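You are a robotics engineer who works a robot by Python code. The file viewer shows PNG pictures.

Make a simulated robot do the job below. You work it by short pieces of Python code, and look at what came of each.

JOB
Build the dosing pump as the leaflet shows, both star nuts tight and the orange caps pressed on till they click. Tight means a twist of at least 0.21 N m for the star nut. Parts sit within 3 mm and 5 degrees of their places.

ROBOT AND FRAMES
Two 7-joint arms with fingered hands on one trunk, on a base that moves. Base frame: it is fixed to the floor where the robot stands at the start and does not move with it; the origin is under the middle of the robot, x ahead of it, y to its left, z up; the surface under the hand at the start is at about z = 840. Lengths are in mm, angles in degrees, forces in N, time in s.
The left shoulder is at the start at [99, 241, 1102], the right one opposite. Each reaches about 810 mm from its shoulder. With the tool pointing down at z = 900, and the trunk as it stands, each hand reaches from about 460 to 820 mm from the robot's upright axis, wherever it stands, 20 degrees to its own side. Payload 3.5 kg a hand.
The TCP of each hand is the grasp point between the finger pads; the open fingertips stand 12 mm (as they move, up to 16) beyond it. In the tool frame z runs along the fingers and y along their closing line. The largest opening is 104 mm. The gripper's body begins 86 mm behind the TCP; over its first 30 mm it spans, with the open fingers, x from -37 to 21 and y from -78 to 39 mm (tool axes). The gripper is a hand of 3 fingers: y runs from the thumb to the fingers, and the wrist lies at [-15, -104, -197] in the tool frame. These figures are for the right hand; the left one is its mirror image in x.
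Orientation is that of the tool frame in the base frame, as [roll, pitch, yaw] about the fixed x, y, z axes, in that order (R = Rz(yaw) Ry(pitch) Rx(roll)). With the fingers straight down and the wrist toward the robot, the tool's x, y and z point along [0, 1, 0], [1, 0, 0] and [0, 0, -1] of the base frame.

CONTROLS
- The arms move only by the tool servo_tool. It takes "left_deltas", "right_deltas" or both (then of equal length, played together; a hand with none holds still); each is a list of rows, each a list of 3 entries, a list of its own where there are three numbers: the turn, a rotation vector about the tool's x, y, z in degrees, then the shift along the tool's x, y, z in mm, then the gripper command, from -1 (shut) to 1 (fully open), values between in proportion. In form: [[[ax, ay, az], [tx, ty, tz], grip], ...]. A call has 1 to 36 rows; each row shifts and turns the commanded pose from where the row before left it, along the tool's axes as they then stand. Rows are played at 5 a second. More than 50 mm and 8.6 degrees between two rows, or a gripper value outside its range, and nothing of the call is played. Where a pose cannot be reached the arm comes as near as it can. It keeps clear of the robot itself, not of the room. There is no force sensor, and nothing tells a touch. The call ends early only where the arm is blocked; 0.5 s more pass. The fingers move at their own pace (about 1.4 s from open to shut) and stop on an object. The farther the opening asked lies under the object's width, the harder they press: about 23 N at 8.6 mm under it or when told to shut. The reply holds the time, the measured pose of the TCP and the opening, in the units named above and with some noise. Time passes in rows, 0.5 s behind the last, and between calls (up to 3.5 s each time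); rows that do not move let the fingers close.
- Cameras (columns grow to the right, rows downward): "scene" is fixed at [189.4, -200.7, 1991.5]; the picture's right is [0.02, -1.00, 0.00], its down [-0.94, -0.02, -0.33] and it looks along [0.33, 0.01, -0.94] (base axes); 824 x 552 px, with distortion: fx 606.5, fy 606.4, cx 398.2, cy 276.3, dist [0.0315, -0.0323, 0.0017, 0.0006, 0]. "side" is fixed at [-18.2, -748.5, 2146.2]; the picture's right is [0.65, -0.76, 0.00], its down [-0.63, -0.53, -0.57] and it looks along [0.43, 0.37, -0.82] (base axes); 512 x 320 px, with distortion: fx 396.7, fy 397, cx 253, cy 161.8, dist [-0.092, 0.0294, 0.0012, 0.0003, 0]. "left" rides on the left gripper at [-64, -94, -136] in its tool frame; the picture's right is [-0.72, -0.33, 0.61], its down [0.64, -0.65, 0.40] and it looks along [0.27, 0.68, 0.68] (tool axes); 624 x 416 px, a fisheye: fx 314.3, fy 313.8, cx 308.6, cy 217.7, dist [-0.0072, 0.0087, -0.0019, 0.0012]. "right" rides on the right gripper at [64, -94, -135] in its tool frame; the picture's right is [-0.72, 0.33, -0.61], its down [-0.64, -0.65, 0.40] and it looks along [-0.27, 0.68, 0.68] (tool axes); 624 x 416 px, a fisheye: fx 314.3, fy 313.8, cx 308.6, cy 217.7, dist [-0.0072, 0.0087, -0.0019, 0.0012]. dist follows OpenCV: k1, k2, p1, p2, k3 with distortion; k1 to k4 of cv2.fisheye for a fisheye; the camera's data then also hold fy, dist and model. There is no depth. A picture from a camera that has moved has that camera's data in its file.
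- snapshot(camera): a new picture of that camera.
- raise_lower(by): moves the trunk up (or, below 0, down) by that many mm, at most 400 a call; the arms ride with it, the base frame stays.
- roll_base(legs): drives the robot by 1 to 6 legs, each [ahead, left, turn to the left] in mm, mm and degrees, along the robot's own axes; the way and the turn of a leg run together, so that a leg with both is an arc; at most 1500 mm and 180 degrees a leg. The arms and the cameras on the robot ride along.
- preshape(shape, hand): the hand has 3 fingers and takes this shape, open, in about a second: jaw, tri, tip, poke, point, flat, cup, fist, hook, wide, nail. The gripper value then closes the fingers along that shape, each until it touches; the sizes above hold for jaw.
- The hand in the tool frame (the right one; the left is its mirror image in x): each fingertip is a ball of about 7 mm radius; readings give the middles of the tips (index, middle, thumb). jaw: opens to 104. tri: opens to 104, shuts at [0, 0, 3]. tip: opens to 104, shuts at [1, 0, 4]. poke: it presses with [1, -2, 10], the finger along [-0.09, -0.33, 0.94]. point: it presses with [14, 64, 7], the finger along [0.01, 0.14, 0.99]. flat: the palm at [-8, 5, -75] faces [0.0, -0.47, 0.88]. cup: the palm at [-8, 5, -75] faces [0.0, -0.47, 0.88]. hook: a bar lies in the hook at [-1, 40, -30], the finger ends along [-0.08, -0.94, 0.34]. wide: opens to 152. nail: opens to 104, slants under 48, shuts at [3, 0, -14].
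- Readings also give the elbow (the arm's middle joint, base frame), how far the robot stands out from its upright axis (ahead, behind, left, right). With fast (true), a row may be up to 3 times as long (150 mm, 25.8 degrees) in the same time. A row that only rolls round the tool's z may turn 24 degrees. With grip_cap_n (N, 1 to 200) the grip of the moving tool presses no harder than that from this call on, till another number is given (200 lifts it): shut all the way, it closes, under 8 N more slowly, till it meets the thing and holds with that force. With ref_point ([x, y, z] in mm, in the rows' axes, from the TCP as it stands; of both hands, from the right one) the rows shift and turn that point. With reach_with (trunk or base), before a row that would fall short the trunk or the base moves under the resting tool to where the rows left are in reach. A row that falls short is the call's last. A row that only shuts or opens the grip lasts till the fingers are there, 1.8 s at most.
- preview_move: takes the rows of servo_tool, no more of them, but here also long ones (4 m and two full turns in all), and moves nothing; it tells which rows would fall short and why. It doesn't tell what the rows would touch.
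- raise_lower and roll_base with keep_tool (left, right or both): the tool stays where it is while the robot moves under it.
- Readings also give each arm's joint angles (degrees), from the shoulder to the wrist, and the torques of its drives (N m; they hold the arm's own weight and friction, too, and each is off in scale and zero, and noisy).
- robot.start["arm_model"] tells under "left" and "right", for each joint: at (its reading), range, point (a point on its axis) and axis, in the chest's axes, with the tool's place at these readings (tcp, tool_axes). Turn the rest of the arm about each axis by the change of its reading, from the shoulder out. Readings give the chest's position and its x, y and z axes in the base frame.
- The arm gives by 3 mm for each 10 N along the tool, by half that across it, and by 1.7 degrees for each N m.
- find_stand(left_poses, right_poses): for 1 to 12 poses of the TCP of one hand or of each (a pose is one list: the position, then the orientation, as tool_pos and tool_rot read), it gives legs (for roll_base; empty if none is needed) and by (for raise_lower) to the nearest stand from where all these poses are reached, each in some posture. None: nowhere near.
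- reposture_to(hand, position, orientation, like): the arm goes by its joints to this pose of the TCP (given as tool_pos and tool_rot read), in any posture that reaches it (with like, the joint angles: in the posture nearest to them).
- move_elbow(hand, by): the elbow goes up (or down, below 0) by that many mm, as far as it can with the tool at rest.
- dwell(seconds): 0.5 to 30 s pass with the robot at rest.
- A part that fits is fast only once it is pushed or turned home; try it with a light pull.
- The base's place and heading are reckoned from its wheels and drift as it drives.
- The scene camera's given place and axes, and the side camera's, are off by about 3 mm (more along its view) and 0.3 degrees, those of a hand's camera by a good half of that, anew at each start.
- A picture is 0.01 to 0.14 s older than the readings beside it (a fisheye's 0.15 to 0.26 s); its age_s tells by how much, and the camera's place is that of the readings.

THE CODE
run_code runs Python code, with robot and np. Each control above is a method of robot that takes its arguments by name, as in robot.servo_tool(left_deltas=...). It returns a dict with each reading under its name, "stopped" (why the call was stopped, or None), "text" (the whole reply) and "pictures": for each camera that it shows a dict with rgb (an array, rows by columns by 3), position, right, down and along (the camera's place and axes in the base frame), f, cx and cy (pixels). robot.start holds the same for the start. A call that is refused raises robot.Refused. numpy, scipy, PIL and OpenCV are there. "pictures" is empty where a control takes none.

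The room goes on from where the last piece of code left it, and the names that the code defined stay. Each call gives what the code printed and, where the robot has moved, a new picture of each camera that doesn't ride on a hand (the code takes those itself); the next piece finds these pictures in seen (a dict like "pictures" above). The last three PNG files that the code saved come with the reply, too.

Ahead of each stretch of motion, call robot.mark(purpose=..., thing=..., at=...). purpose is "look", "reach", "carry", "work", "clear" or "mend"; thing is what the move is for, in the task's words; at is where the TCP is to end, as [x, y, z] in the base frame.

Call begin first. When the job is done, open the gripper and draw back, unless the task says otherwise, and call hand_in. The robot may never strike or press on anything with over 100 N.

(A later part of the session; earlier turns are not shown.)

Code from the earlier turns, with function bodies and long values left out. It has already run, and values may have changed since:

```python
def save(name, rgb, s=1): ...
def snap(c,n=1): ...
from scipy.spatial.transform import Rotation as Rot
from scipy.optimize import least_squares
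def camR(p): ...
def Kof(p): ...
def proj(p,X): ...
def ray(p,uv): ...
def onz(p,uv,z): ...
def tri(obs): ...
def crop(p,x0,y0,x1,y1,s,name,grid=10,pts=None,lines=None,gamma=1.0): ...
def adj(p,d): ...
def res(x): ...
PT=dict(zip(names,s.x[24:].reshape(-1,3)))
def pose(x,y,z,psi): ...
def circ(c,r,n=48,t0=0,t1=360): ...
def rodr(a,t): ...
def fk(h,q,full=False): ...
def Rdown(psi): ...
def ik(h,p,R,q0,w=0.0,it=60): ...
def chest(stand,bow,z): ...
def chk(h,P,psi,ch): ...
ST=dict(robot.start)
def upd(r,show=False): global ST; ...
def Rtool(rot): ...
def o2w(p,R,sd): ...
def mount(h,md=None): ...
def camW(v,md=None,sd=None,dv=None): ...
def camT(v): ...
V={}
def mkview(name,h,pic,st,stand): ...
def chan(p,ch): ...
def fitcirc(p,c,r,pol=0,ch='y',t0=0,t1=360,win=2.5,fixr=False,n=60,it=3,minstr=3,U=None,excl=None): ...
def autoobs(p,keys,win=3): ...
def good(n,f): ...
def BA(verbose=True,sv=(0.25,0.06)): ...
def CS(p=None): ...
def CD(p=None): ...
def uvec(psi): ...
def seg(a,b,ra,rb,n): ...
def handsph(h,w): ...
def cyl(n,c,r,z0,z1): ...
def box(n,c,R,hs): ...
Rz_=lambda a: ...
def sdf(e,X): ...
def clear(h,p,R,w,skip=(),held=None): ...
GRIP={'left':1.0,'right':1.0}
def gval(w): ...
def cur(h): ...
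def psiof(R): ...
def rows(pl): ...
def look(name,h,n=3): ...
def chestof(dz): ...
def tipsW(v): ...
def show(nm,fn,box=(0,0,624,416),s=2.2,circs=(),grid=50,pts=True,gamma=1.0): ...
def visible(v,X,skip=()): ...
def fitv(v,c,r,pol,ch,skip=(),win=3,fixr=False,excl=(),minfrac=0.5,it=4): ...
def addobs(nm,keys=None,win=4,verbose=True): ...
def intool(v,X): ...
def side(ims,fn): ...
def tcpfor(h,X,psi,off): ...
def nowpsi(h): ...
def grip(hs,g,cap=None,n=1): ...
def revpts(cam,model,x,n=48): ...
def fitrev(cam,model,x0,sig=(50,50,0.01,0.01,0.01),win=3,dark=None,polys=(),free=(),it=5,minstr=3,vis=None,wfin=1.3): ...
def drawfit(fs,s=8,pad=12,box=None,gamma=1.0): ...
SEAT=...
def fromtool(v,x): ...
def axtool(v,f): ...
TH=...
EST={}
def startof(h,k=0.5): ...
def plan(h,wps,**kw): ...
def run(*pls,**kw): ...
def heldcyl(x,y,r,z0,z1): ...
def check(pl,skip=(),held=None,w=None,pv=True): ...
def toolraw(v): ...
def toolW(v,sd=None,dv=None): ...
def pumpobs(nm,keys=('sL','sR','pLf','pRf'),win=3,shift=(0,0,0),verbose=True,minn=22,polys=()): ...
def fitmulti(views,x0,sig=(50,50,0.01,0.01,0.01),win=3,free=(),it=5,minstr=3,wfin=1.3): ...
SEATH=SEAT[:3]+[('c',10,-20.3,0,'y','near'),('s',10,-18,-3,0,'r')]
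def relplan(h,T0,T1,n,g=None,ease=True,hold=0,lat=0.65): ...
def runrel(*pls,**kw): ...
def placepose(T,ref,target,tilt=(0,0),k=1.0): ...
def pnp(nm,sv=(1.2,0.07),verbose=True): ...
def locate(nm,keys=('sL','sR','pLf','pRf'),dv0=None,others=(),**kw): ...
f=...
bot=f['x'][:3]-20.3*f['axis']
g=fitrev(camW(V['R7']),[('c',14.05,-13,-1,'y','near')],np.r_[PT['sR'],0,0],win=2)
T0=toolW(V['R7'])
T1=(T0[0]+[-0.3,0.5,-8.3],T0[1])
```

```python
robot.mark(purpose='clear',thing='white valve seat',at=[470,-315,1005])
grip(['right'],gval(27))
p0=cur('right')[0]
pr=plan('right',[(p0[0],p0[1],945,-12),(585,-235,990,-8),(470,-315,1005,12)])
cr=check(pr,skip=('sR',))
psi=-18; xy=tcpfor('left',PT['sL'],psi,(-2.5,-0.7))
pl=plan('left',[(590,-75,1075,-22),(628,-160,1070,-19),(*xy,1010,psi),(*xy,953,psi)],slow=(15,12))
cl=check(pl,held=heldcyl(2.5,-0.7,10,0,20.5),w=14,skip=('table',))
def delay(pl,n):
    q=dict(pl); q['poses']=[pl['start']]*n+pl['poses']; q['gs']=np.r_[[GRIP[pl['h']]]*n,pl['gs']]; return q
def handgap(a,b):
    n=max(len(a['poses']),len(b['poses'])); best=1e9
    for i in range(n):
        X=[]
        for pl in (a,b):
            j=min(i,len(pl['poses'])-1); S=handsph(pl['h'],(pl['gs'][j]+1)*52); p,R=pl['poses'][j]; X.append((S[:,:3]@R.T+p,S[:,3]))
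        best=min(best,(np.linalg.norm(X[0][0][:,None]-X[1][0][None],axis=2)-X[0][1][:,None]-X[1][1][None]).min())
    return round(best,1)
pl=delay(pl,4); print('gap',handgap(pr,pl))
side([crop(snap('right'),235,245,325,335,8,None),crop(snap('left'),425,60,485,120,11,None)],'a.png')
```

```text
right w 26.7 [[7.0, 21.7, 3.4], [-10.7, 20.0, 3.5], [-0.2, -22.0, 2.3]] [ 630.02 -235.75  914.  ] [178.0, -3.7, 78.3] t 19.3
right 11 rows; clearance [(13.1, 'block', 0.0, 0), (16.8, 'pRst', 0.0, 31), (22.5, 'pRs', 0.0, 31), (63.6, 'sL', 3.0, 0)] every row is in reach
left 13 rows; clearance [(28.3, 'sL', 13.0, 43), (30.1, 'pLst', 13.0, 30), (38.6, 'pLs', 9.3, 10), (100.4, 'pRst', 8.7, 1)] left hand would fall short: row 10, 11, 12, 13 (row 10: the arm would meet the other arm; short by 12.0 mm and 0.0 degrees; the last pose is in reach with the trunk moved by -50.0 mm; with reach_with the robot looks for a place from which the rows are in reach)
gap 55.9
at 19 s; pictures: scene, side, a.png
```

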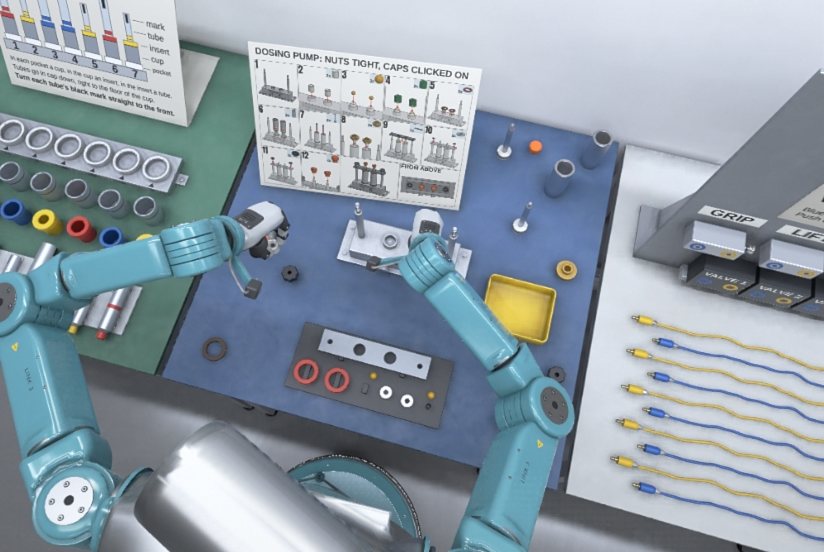

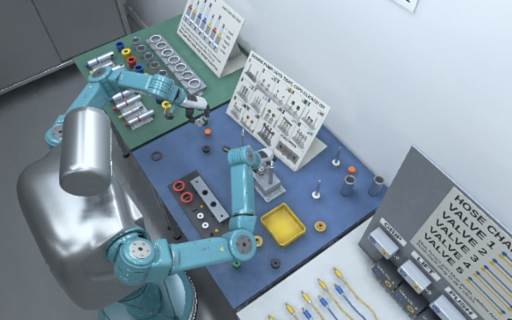

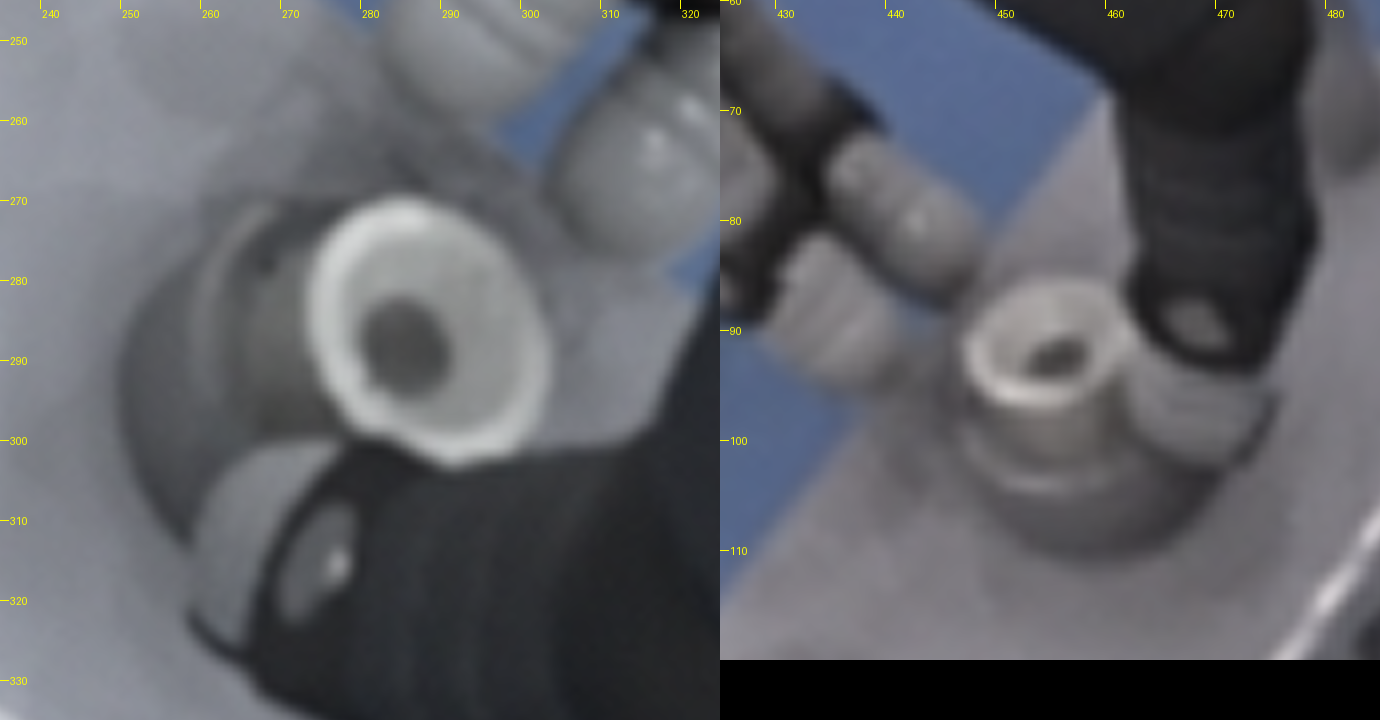

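```python
print([ (k,V[k]['pic']['age_s']) for k in ('R3','R4','R6','R6b','R7','R8')])
def hold(pl,n=1):
    q=dict(pl); q['poses']=pl['poses']+[pl['poses'][-1]]*n; q['gs']=np.r_[pl['gs'],[pl['gs'][-1]]*n]; return q
def pv2(*pls):
    rr={pl['h']:rows(pl) for pl in pls}; n=max(len(x) for x in rr.values())
    for h in rr: rr[h]+= [[[0,0,0],[0,0,0],rr[h][-1][2]]]*(n-len(rr[h]))
    t=robot.preview_move(**{h+'_deltas':x[:36] for h,x in rr.items()})['text']; t=[l for l in t.split('\n') if 'fingertips' not in l]; print(t); return t[0].startswith('every')
pl=hold(pl,1)
if pv2(pr,pl):
    robot.mark(purpose='carry',thing='white valve seat',at=[xy[0],xy[1],915])
    run(pr,pl)
    look('L9','left'); look('R9','right')
    show('L9','a.png'); show('R9','b.png')
```

```text
[('R3', 0.173), ('R4', 0.179), ('R6', 0.163), ('R6b', 0.163), ('R7', 0.18), ('R8', 0.18)]
['every row is in reach']
right at [ 469.43 -316.68 1005.3 ] err [-0.57 -1.68  0.3 ] rot [-179.9, -0.1, 101.6] w 27.1 t 23.0
left at [ 642.93 -179.83  954.2 ] err [0.88 1.88 1.2 ] rot [179.9, 0.0, 71.9] w 9.2 t 23.0
at 23 s; pictures: scene, side, a.png, b.png
```

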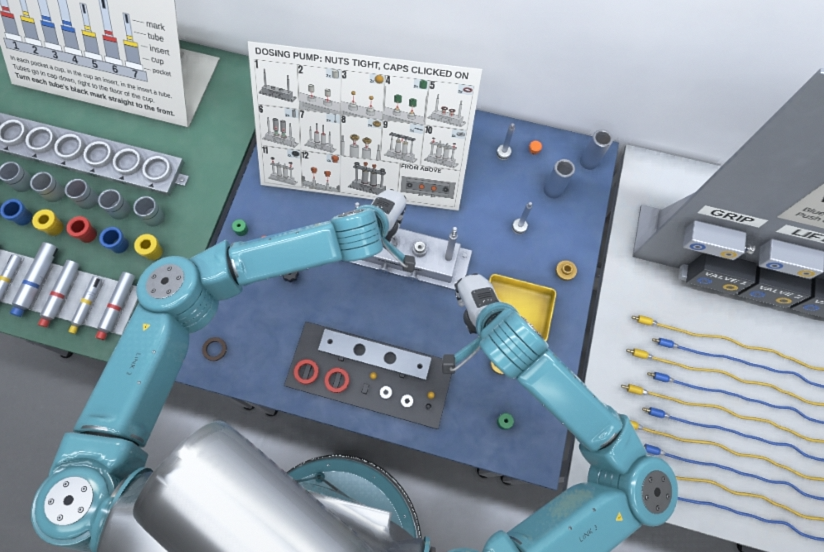

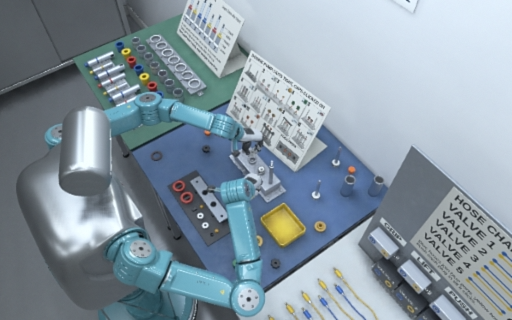

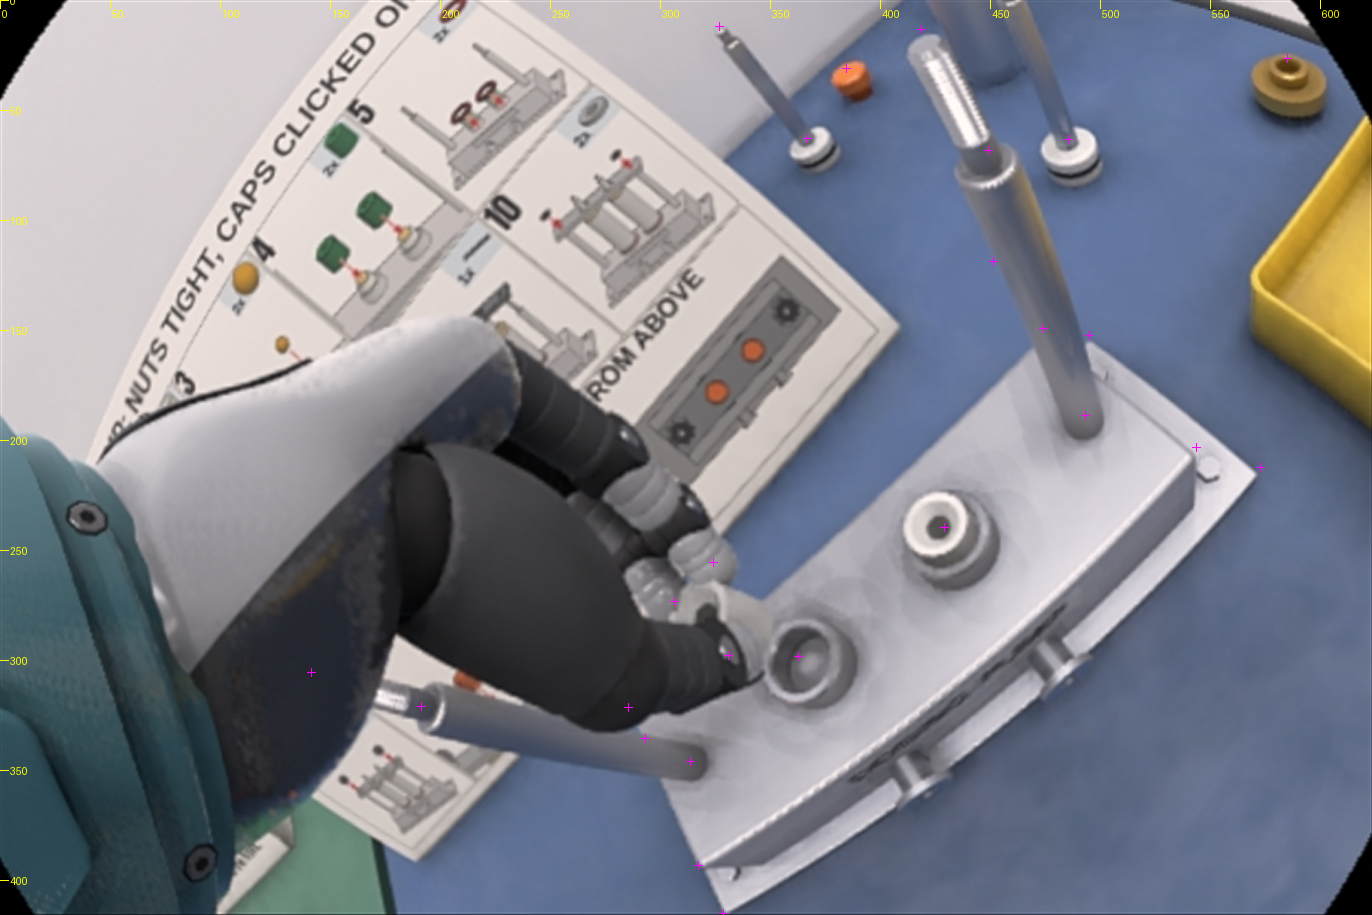

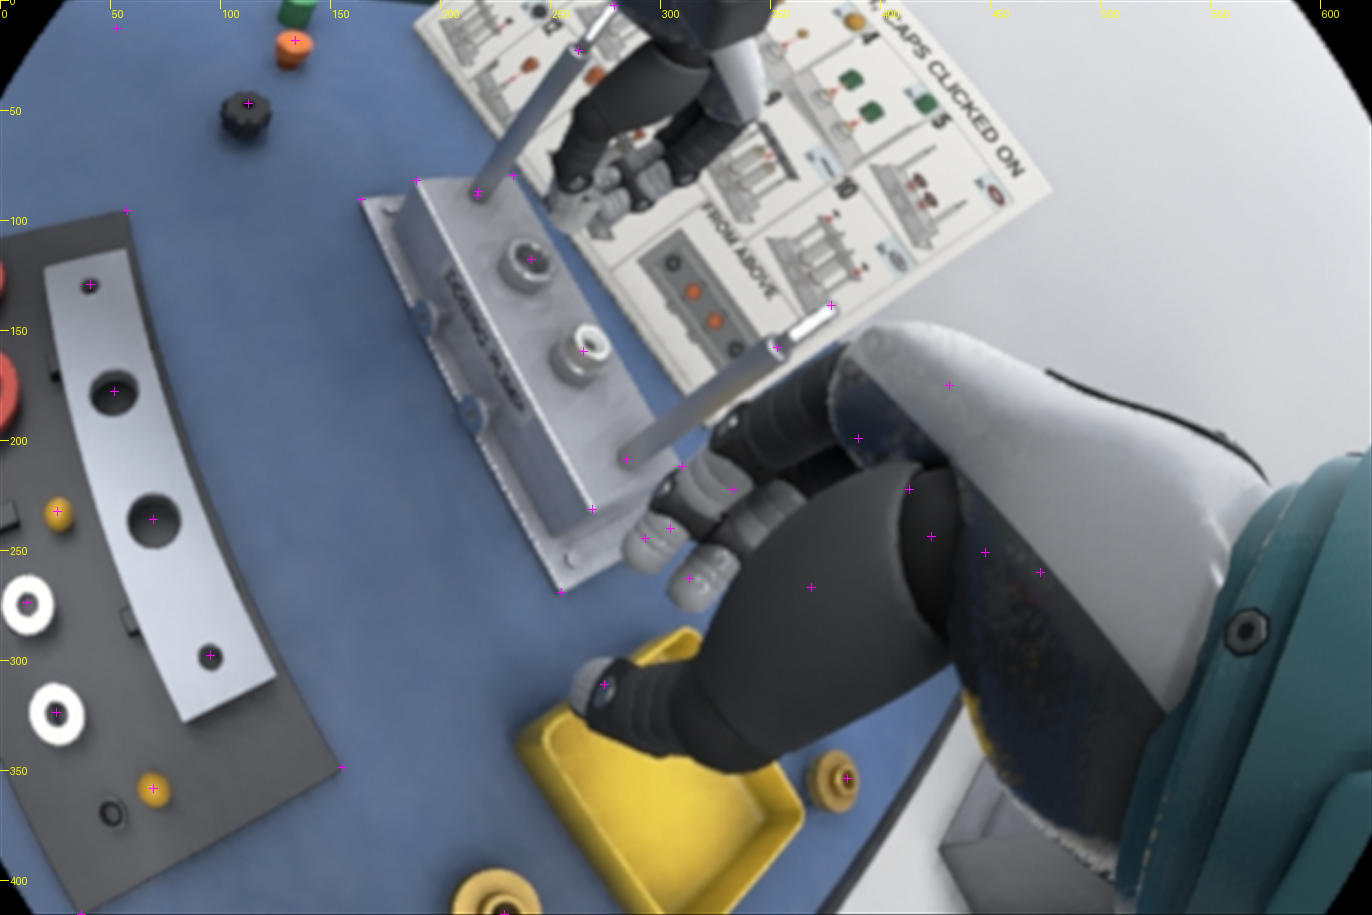

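```python
print(ST['left_fingertips'],V['L9']['pic']['age_s'])
look('L9','left'); 
V['L9']['dv']=np.array([0.5,1,3.5,0,0,0.])
fs=locate('L9',('sL','pLf','pRf'),others=('capR','gl1'))
print(V['L9']['obs'])
locate('R9',('sL','pLf','pRf'),others=('b1','b2','b3','b4','w1','w2','nutL','gl1'))
side([crop(V['L9']['pic'],290,245,395,335,7,None),crop(V['R9']['pic'],220,65,290,140,9,None)],'a.png')
show('L9','b.png')
```

```text
[[-6.3, 12.4, 4.6], [9.2, 11.0, 5.2], [0.1, -14.7, 2.5]] 0.174
L9 dv [-0.56 -0.85  2.85 -0.07 -0.04  0.01] {'sL': 0.08, 'pLf': 0.09, 'pRf': 0.04, 'capR': 0.14} sd [0.16 0.13 0.24]
{'sL': (np.float64(363.5537372666186), np.float64(299.7451832621612)), 'pLf': (np.float64(314.75278932474635), np.float64(346.72805893261346)), 'pRf': (np.float64(492.5796385323029), np.float64(191.48727805072616)), 'capR': (np.float64(385.29266562125497), np.float64(33.15408868231569))}
R9 dv [ 0.3   0.2  -0.35  0.05  0.02 -0.05] {'pLf': 0.08, 'pRf': 0.15, 'b1': 0.06, 'b2': 0.07, 'b3': 0.06, 'b4': 0.1, 'w1': 0.03, 'w2': 0.05, 'nutL': 0.07} sd [0.2  0.16 0.27]
at 23 s; pictures: a.png, b.png
```

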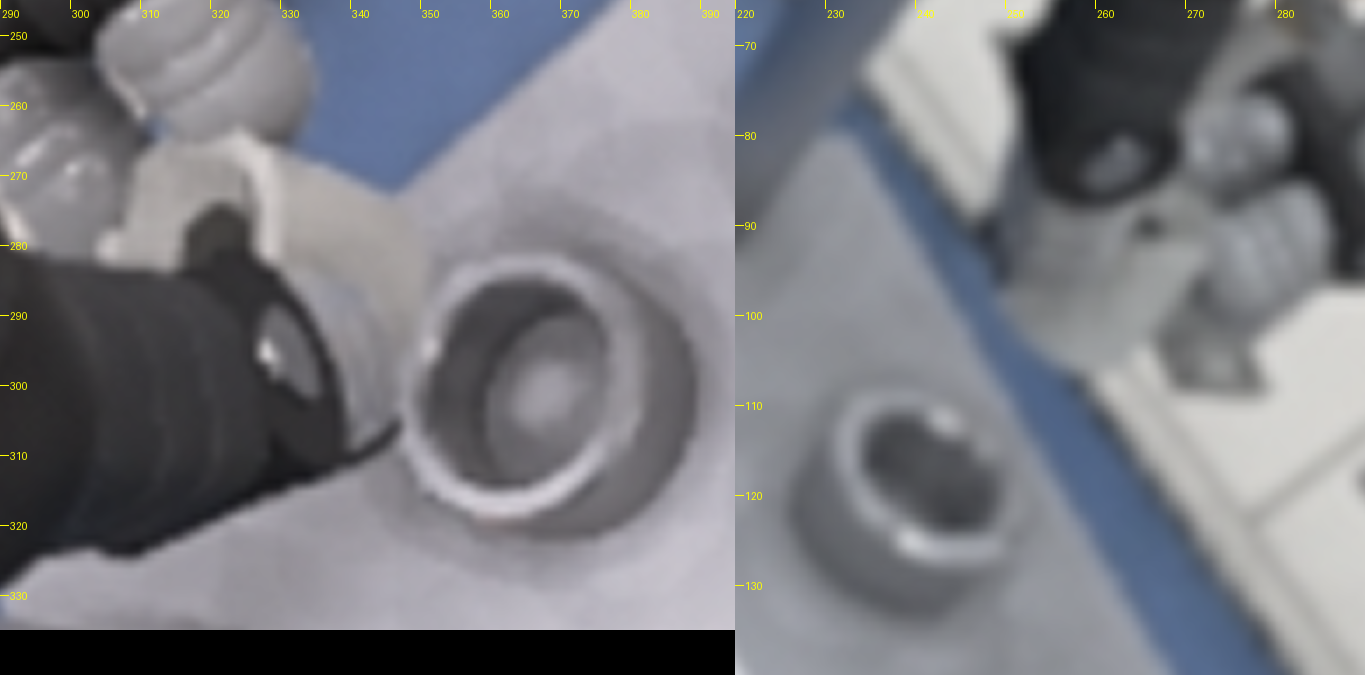

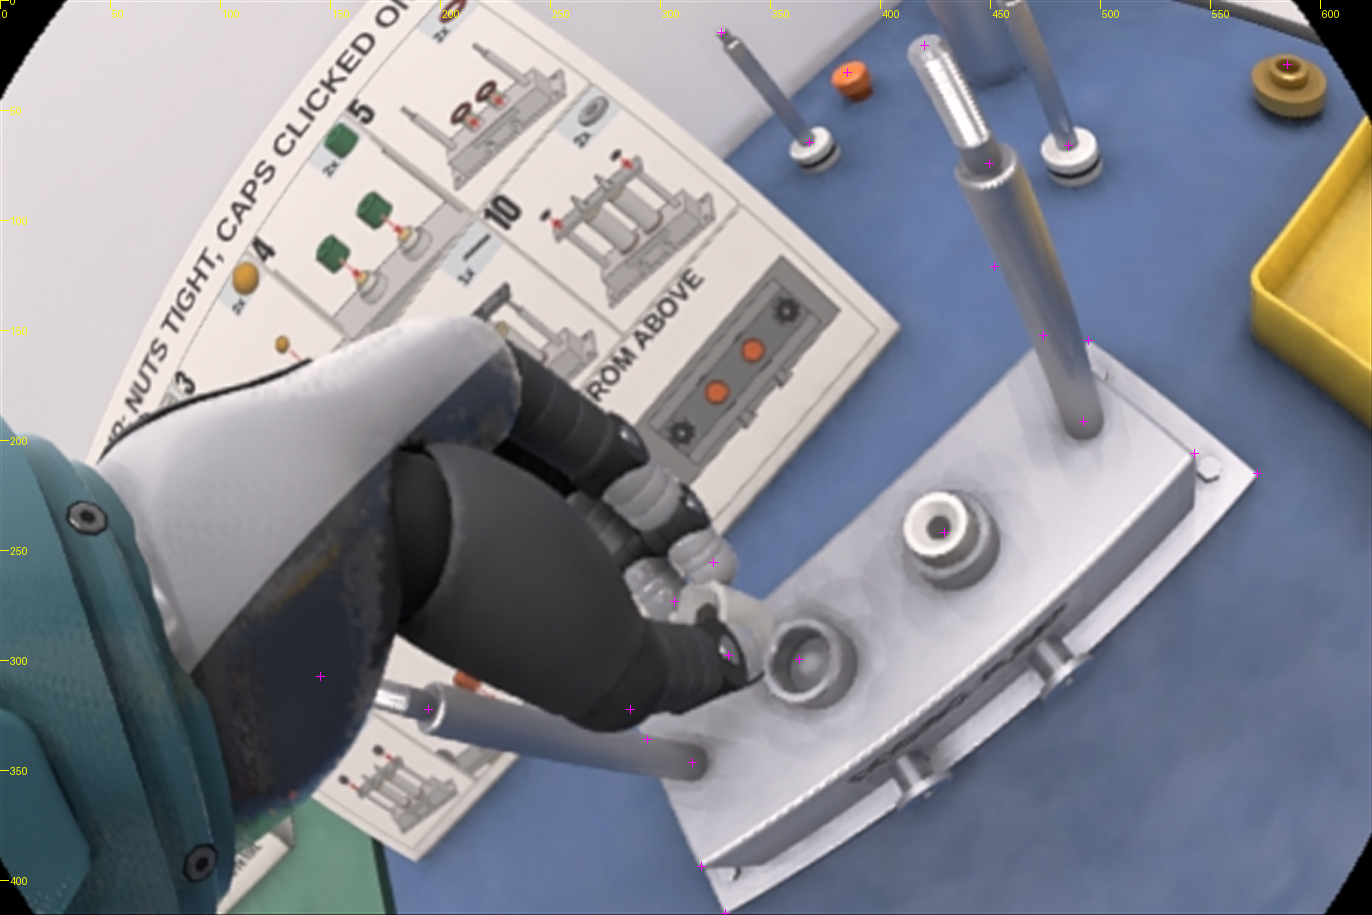

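```python
upd(robot.dwell(seconds=0.5)); print(cur('left')[0],ST['left_tool_rot'],ST['left_fingertips'],ST['left_width'],ST['time'])
look('L10','left'); locate('L10',('sL','pLf','pRf'),dv0=V['L9']['dv']*0.7,others=('capR','gl1')); print(toolW(V['L9'])[0],toolW(V['L10'])[0],V['L10']['obs'])
```

```text
[ 642.93 -179.73  954.4 ] [179.9, 0.1, 71.9] [[-6.3, 12.4, 4.6], [9.2, 11.0, 5.2], [0.1, -14.7, 2.5]] 9.2 23.5
L10 dv [-0.65 -0.61 -0.84 -0.01  0.01  0.02] {'pLf': 0.07, 'pRf': 0.04} sd [0.18 0.16 0.26]
[ 642.44 -181.46  957.07] [ 642.3  -181.15  953.63] {'pLf': (np.float64(312.19407232581045), np.float64(345.77186792130567)), 'pRf': (np.float64(491.9502351594648), np.float64(188.74138755449087))}
at 24 s; pictures: scene, side
```

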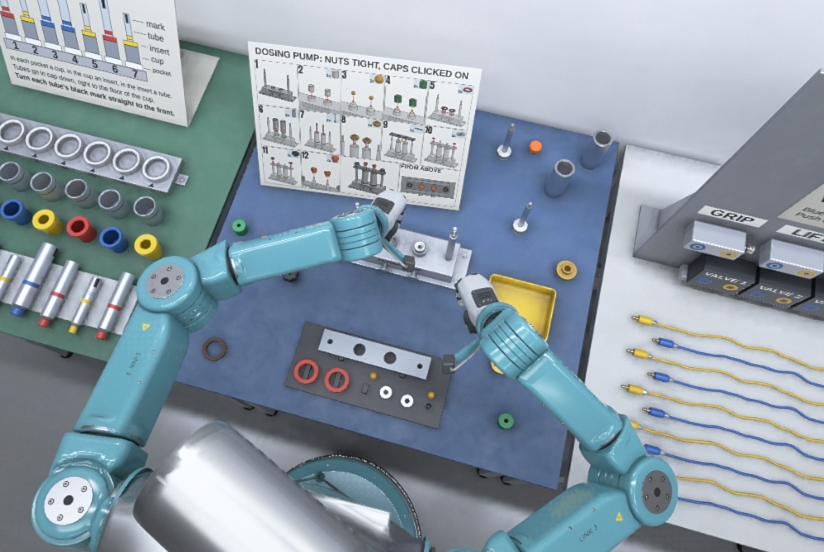

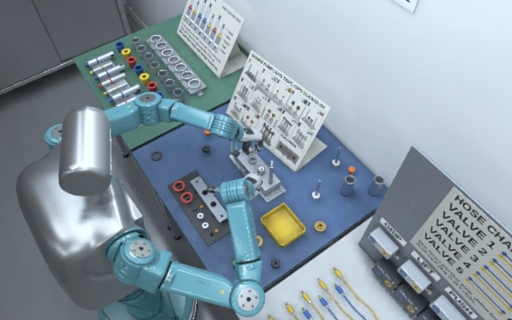

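```python
look('R10','right'); locate('R10',('sL','pLf','pRf'),others=('b1','b2','b3','b4','w1','w2','nutL','gl1'))
TH['left']=[(285,281),(316,283),(325,281),(333,283),(343,288),(352,305),(355,340),(285,340)]
ML_=[('c',9.9,-0.3,1,'y',(95,150)),('c',10.0,0,1,'y','near'),SEAT[2],('c',10,-20.3,1,'r','near'),('s',10,-18,-3,1,'r')]
f=fitmulti([dict(cam=camW(V['L10']),model=ML_,polys=[TH['left']],minstr=2),dict(cam=camW(V['R10']),model=[ML_[0],ML_[1],SEAT[2],('c',10,-20.3,1,'r','near'),('s',10,-18,-3,1,'r')],polys=[[(245,70),(268,70),(265,89),(252,100),(245,100)]],minstr=2)],np.r_[fromtool('L10',(2,-0.3,0.2)),0,0],sig=(20,20,1,6,6),win=2.5)
bot=f['x'][:3]-20.3*f['axis']
print(f['x'],intool('L10',f['x'][:3]),axtool('L10',f),f['sd'],f['rms'],f['n'],'bottom-socket',bot-PT['sL'])
side([drawfit(f['per'][0],9),drawfit(f['per'][1],13)],'a.png')
```

```text
R10 dv [ 0.4   0.2  -0.27  0.04  0.02 -0.06] {'pLf': 0.12, 'pRf': 0.08, 'b1': 0.03, 'b2': 0.07, 'b3': 0.04, 'b4': 0.07, 'w1': 0.05, 'w2': 0.03, 'nutL': 0.08} sd [0.2  0.16 0.27]
[ 642.73 -179.05  953.78   -1.72    3.09] [ 2.13 -0.23 -0.15] [2.52 2.54] [0.31 0.11 0.35 0.45 0.75] 0.3 [3, 11, 27, 13, 8, 4, 8, 22, 15, 0] bottom-socket [-0.52 -0.55 30.99]
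at 24 s; pictures: a.png
```

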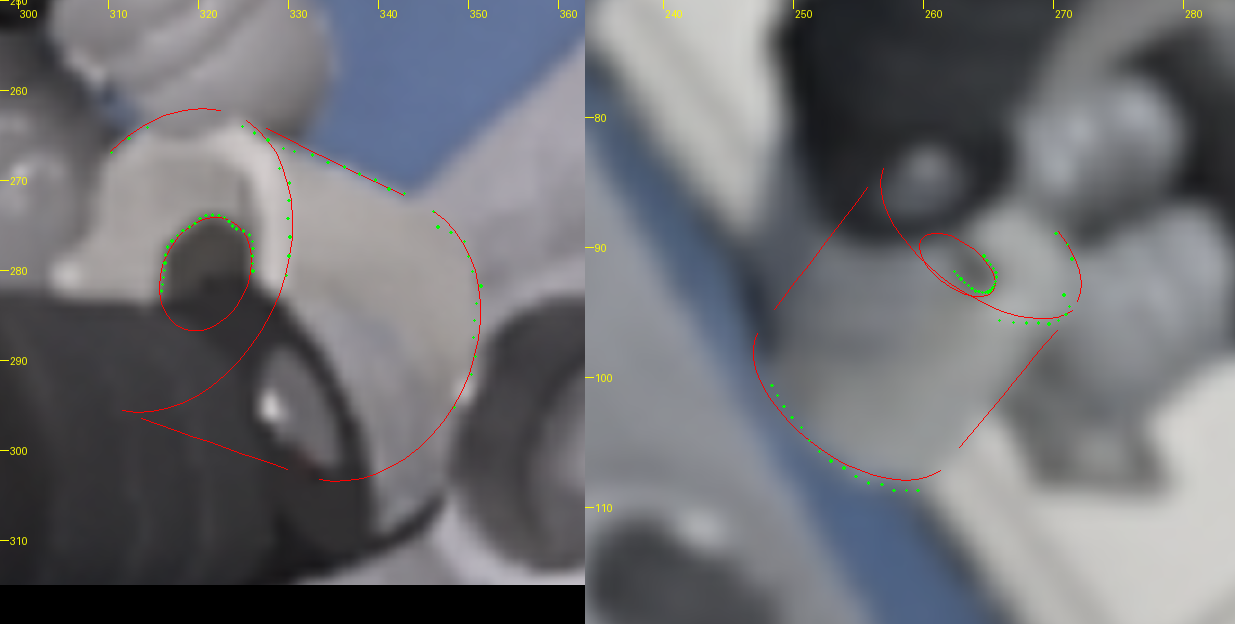

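```python
T0=toolW(V['L10']); T1=placepose(T0,bot,PT['sL']+[0,0,2.5],f['x'][3:],0.7)
print(clear('left',T1[0]-[0,0,11],T1[1],26,('sL','table'))[:3])
runrel(relplan('left',T0,T1,4,hold=2))
look('L11','left'); look('R11','right'); V['R11']['dv']=V['R10']['dv']
locate('L11',('pLf','pRf'),dv0=V['L10']['dv'],others=('capR','gl1'))
f=fitmulti([dict(cam=camW(V['L11']),model=ML_[:3]+[('c',10,-20.3,1,'y','near'),('s',10,-18,-3,1,'y')],polys=[TH['left']],minstr=2)],np.r_[fromtool('L11',(2.13,-0.23,-0.15)),-0.5,0.9],sig=(20,20,.3,1.5,1.5),win=2)
bot=f['x'][:3]-20.3*f['axis']
print(f['x'],intool('L11',f['x'][:3]),f['sd'],f['rms'],f['n'],'bottom-socket',bot-PT['sL'])
g=fitrev(camW(V['L11']),[('c',14.05,-13,-1,'y','near')],np.r_[PT['sL'],0,0],win=2); print(g['x'][:3]-PT['sL'])
side([drawfit([f['per'][0],g],8),crop(V['R11']['pic'],215,85,275,140,11,None)],'a.png')
```

```text
[(12.4, 'block', 20), (21.5, 'pLst', 31), (25.8, 'pLs', 30)]
left at [ 642.14 -180.53  924.6 ] moved [ -0.8  -0.8 -29.8] asked [ -0.24   0.13 -28.52] rot [178.4, -1.7, 72.0] w 10.1 t 24.8
L11 dv [-0.21 -0.12 -0.18 -0.02  0.01  0.04] {'pLf': 0.09, 'pRf': 0.07} sd [0.16 0.13 0.21]
[ 641.85 -178.94  924.77    0.73   -0.66] [ 1.8  -0.28 -0.04] [0.25 0.09 0.28 0.35 0.53] 0.15 [4, 11, 27, 14, 10] bottom-socket [-0.07  0.44  1.95]
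[-0.14 -0.22  0.  ]
at 25 s; pictures: scene, side, a.png
```

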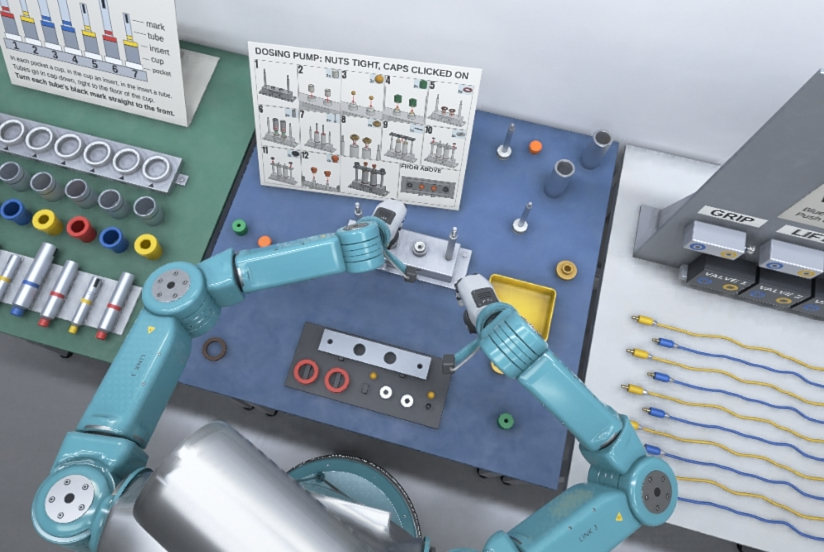

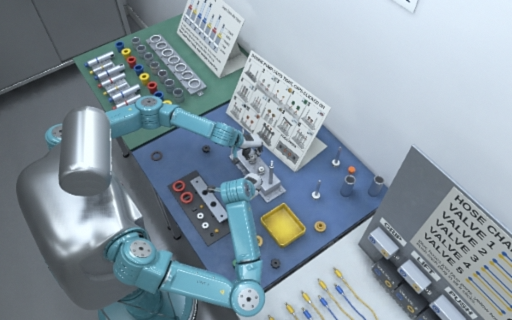

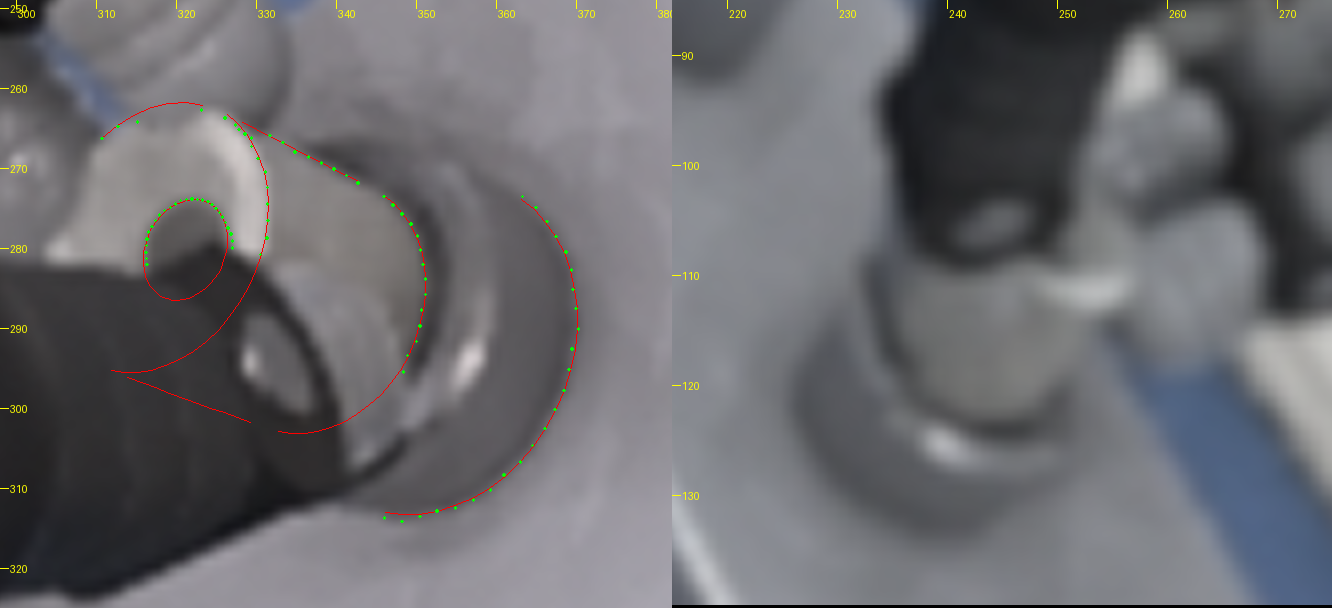

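```python
T0=toolW(V['L11']); T1=(T0[0]+[0,-0.5,-10.3],T0[1])
runrel(relplan('left',T0,T1,3,lat=0.34))
robot.mark(purpose='clear',thing='white valve seat',at=[520,-70,1000])
grip(['left'],gval(27))
look('L12','left'); look('R12','right')
side([crop(V['L12']['pic'],290,245,380,325,8,None),crop(V['R12']['pic'],215,85,295,185,7,None)],'a.png')
```

```text
left at [ 642.54 -180.53  914.9 ] moved [ 0.4  0.  -9.7] asked [  0.   -0.5 -10.3] rot [178.4, -1.8, 72.1] w 11.1 t 25.7
left w 25.7 [[-6.6, 20.0, 3.6], [11.4, 21.8, 4.6], [-0.3, -22.0, 2.2]] [ 642.14 -180.73  914.4 ] [178.4, -1.8, 72.1] t 26.8
at 27 s; pictures: scene, side, a.png
```

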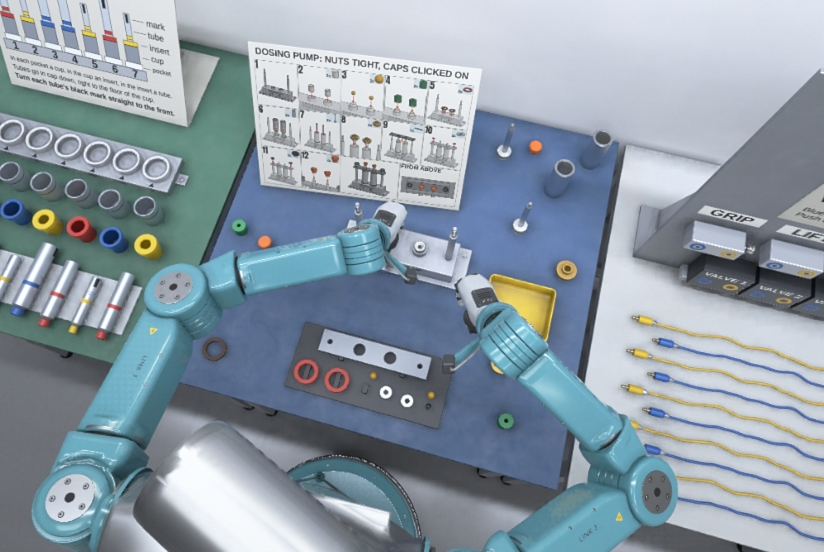

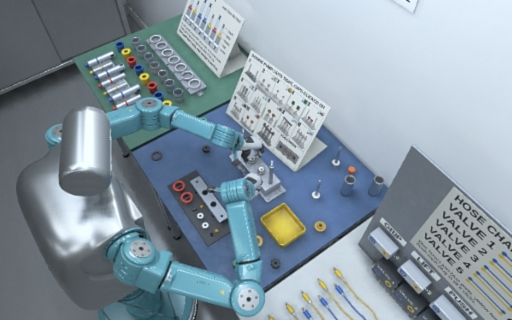

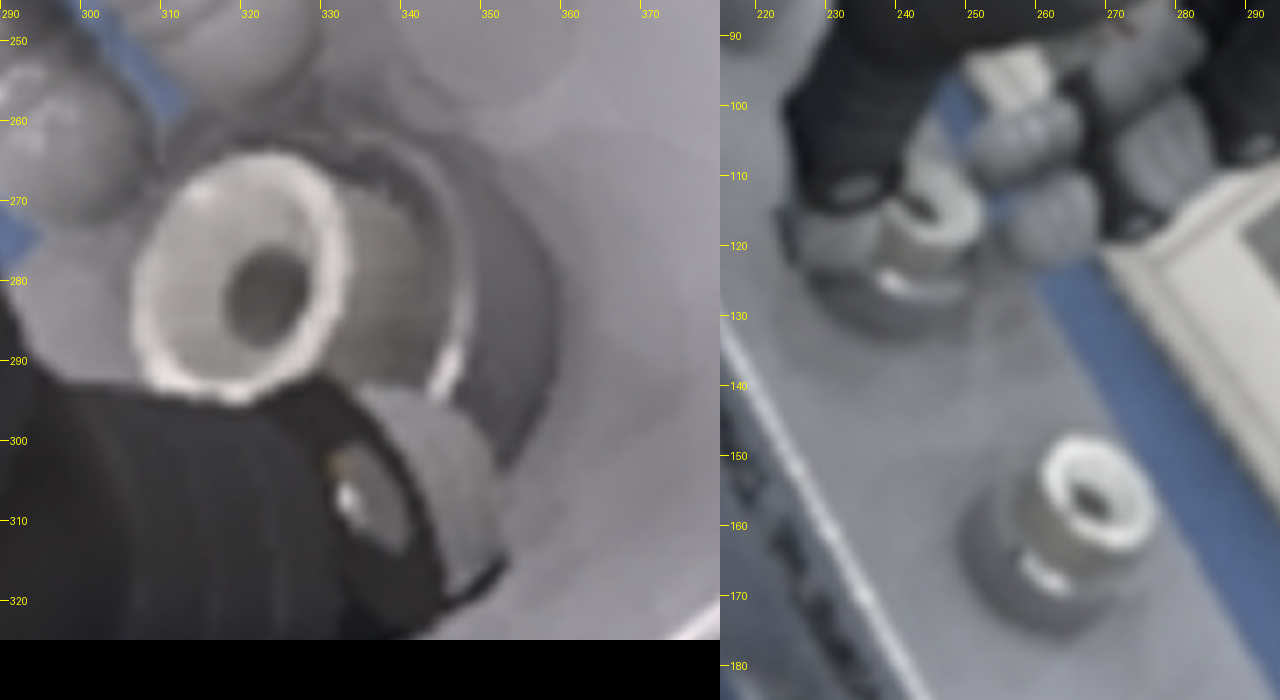

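```python
for n in ('sL','sR'): cyl(n+'seat',PT[n],10,902,910)
T2={'right':[('ball2',858),('greenR',864),('ring2',860),('sR',915),('sR',990)],'left':[('ball1',858),('greenL',864),('ring1',860),('sL',905),('sL',990)]}
for dz in (80,110):
    ch=chestof(dz); print(dz)
    for h in T2:
        for n,z in T2[h]:
            ps=(-14,6,26,46,76) if h=='right' else (-14,-34,-54,-74,-104)
            print('  ',h,n,z,[(psi,chk(h,(PT[n][0],PT[n][1],z),psi,ch)) for psi in ps])
crop(V['R12']['pic'],0,200,120,416,5,'a.png',gamma=0.7)
```

```text
80
   right ball2 858 [(-14, (10, 4)), (6, (11, 4)), (26, (14, 4)), (46, (19, 4)), (76, (30, 4))]
   right greenR 864 [(-14, (8, 4)), (6, (12, 4)), (26, (18, 4)), (46, (25, 4)), (76, (36, 4))]
   right ring2 860 [(-14, (11, 6)), (6, (24, 6)), (26, (23, 4)), (46, (26, 4)), (76, (35, 4))]
   right sR 915 [(-14, (38, 2)), (6, (41, 2)), (26, (42, 2)), (46, (39, 2)), (76, None)]
   right sR 990 [(-14, (35, 6)), (6, (44, 2)), (26, (44, 2)), (46, (42, 2)), (76, (21, 4))]
   left ball1 858 [(-14, (16, 6)), (-34, (29, 6)), (-54, (32, 4)), (-74, (36, 4)), (-104, (41, 2))]
   left greenL 864 [(-14, (60, 6)), (-34, (64, 2)), (-54, (58, 4)), (-74, (39, 4)), (-104, None)]
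   left ring1 860 [(-14, (15, 4)), (-34, (14, 4)), (-54, (16, 4)), (-74, (20, 4)), (-104, (31, 4))]
   left sL 905 [(-14, (21, 2)), (-34, (25, 2)), (-54, (25, 2)), (-74, (20, 2)), (-104, None)]
   left sL 990 [(-14, (24, 2)), (-34, (28, 2)), (-54, (29, 2)), (-74, (25, 2)), (-104, None)]
110
   right ball2 858 [(-14, (17, 4)), (6, (17, 4)), (26, (20, 4)), (46, (26, 4)), (76, (37, 4))]
   right greenR 864 [(-14, (14, 4)), (6, (18, 4)), (26, (24, 4)), (46, (31, 4)), (76, (42, 4))]
   right ring2 860 [(-14, (17, 6)), (6, (30, 4)), (26, (29, 4)), (46, (32, 4)), (76, (41, 4))]
   right sR 915 [(-14, (35, 2)), (6, (39, 2)), (26, (39, 2)), (46, (35, 2)), (76, None)]
   right sR 990 [(-14, (38, 2)), (6, (42, 2)), (26, (42, 2)), (46, (39, 2)), (76, None)]
   left ball1 858 [(-14, (22, 6)), (-34, (35, 6)), (-54, (38, 4)), (-74, (42, 4)), (-104, (40, 2))]
   left greenL 864 [(-14, (59, 2)), (-34, (60, 2)), (-54, (48, 4)), (-74, (14, 4)), (-104, None)]
   left ring1 860 [(-14, (22, 4)), (-34, (20, 4)), (-54, (22, 4)), (-74, (27, 4)), (-104, (37, 4))]
   left sL 905 [(-14, (17, 2)), (-34, (21, 2)), (-54, (21, 2)), (-74, None), (-104, None)]
   left sL 990 [(-14, (21, 2)), (-34, (26, 2)), (-54, (26, 2)), (-74, (21, 2)), (-104, None)]
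at 27 s; pictures: a.png
```

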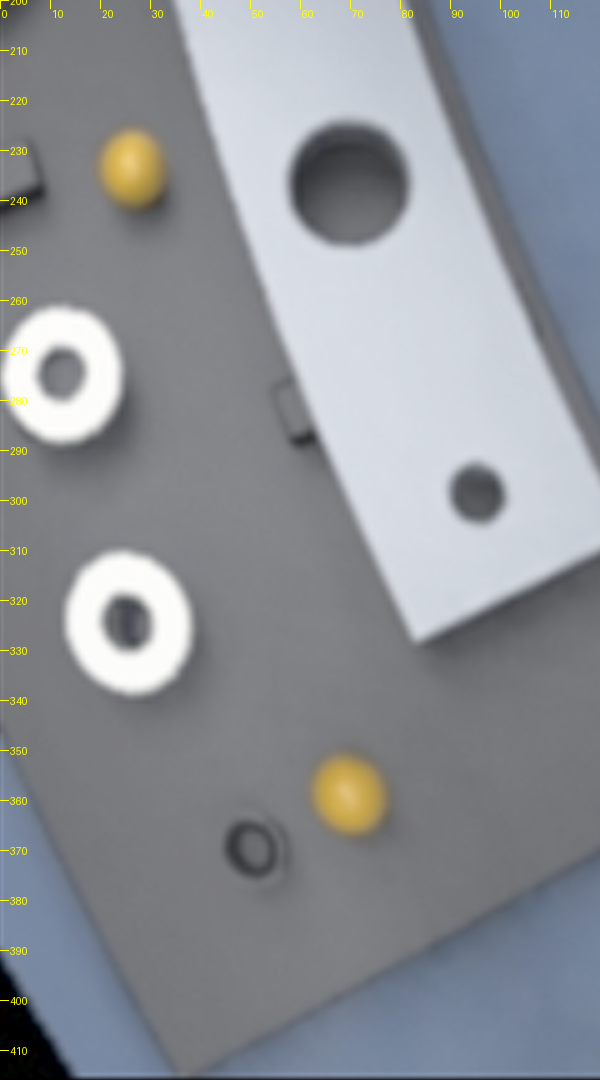

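```python
p0=cur('left')[0]; a=PT['greenL']; psi=-28; xy=tcpfor('left',a,psi,(-2.3,-1.5))
pl=plan('left',[(p0[0],p0[1],945,-18),(600,-165,1000,-20),(590,-70,1040,-24),(*xy,935,psi),(*xy,905,psi)],g=gval(42),gspan=(0.3,0.8))
c=check(pl,skip=('sL','sLseat','block'))
if c[0]>12 and c[1]:
    robot.mark(purpose='reach',thing='green cage',at=[xy[0],xy[1],865])
    run(pl)
    robot.mark(purpose='reach',thing='amber ball',at=[351,-261,858])
    upd(robot.raise_lower(by=100,keep_tool='both')); print(ST['chest position'],cur('left')[0],cur('right')[0],ST['time'])
    r=upd(robot.preshape(shape='tip',hand='right')); GRIP['right']=1.0; print(r['text'])
    look('L13','left'); look('R13','right'); show('L13','a.png'); show('R13','b.png')
```

```text
left 17 rows; clearance [(17.5, 'pLst', 0.0, 31), (23.2, 'pLs', 0.0, 31), (31.7, 'greenL', 17.0, 20), (34.0, 'sR', 0.0, 0)] every row is in reach
left at [688.59 125.04 902.6 ] err [ 2.44 -1.15 -2.4 ] rot [-180.0, 0.0, 62.0] w 40.3 t 30.7
[68.5, -37.1, 1275.3] [688.69 125.24 902.4 ] [ 469.63 -314.58 1002.9 ] 32.8
time: 33.7
left_tool_pos: [687.6, 125.2, 905.2]
left_tool_rot: [179.9, -0.1, 62.0]
left_width: 40.3
left_shape: jaw
left_fingertips: [[-5.8, 27.8, 3.9], [11.1, 28.1, 3.7], [0.0, -29.6, 2.6]]
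left_joint angles: [65.3, 45.5, -75.6, 75.1, 60.5, -42.4, 18.9]
left_joint torques: [14.19, 2.97, 3.97, 1.33, 0.2, 0.74, 0.1]
left_elbow: [378.7, 343.0, 1168.4]
right_tool_pos: [470.6, -316.1, 1003.6]
right_tool_rot: [-179.9, -0.1, 101.6]
right_width: 93.4
right_shape: tip
right_fingertips: [[-0.3, 58.0, 2.6], [-9.3, -3.1, -43.5], [-0.4, -58.2, 2.3]]
right_joint angles: [50.9, 49.3, -50.4, 117.8, 47.9, -73.6, 32.5]
right_joint torques: [10.52, 3.02, 4.36, 1.83, -0.2, 0.28, -0.03]
right_elbow: [154.0, -522.2, 1141.5]
trunk travel left (down, up): [-370.0, 384.0]
robot x, y, heading: [42.3, -29.3, -11.9]
stands out: [667.0, 240.0, 505.0, 529.0]
chest position: [68.3, -37.1, 1275.4]
chest axes: [[0.9753, -0.2064, -0.0788], [0.207, 0.9783, 0.0], [0.0771, -0.0163, 0.9969]]
at 34 s; pictures: scene, side, a.png, b.png
```

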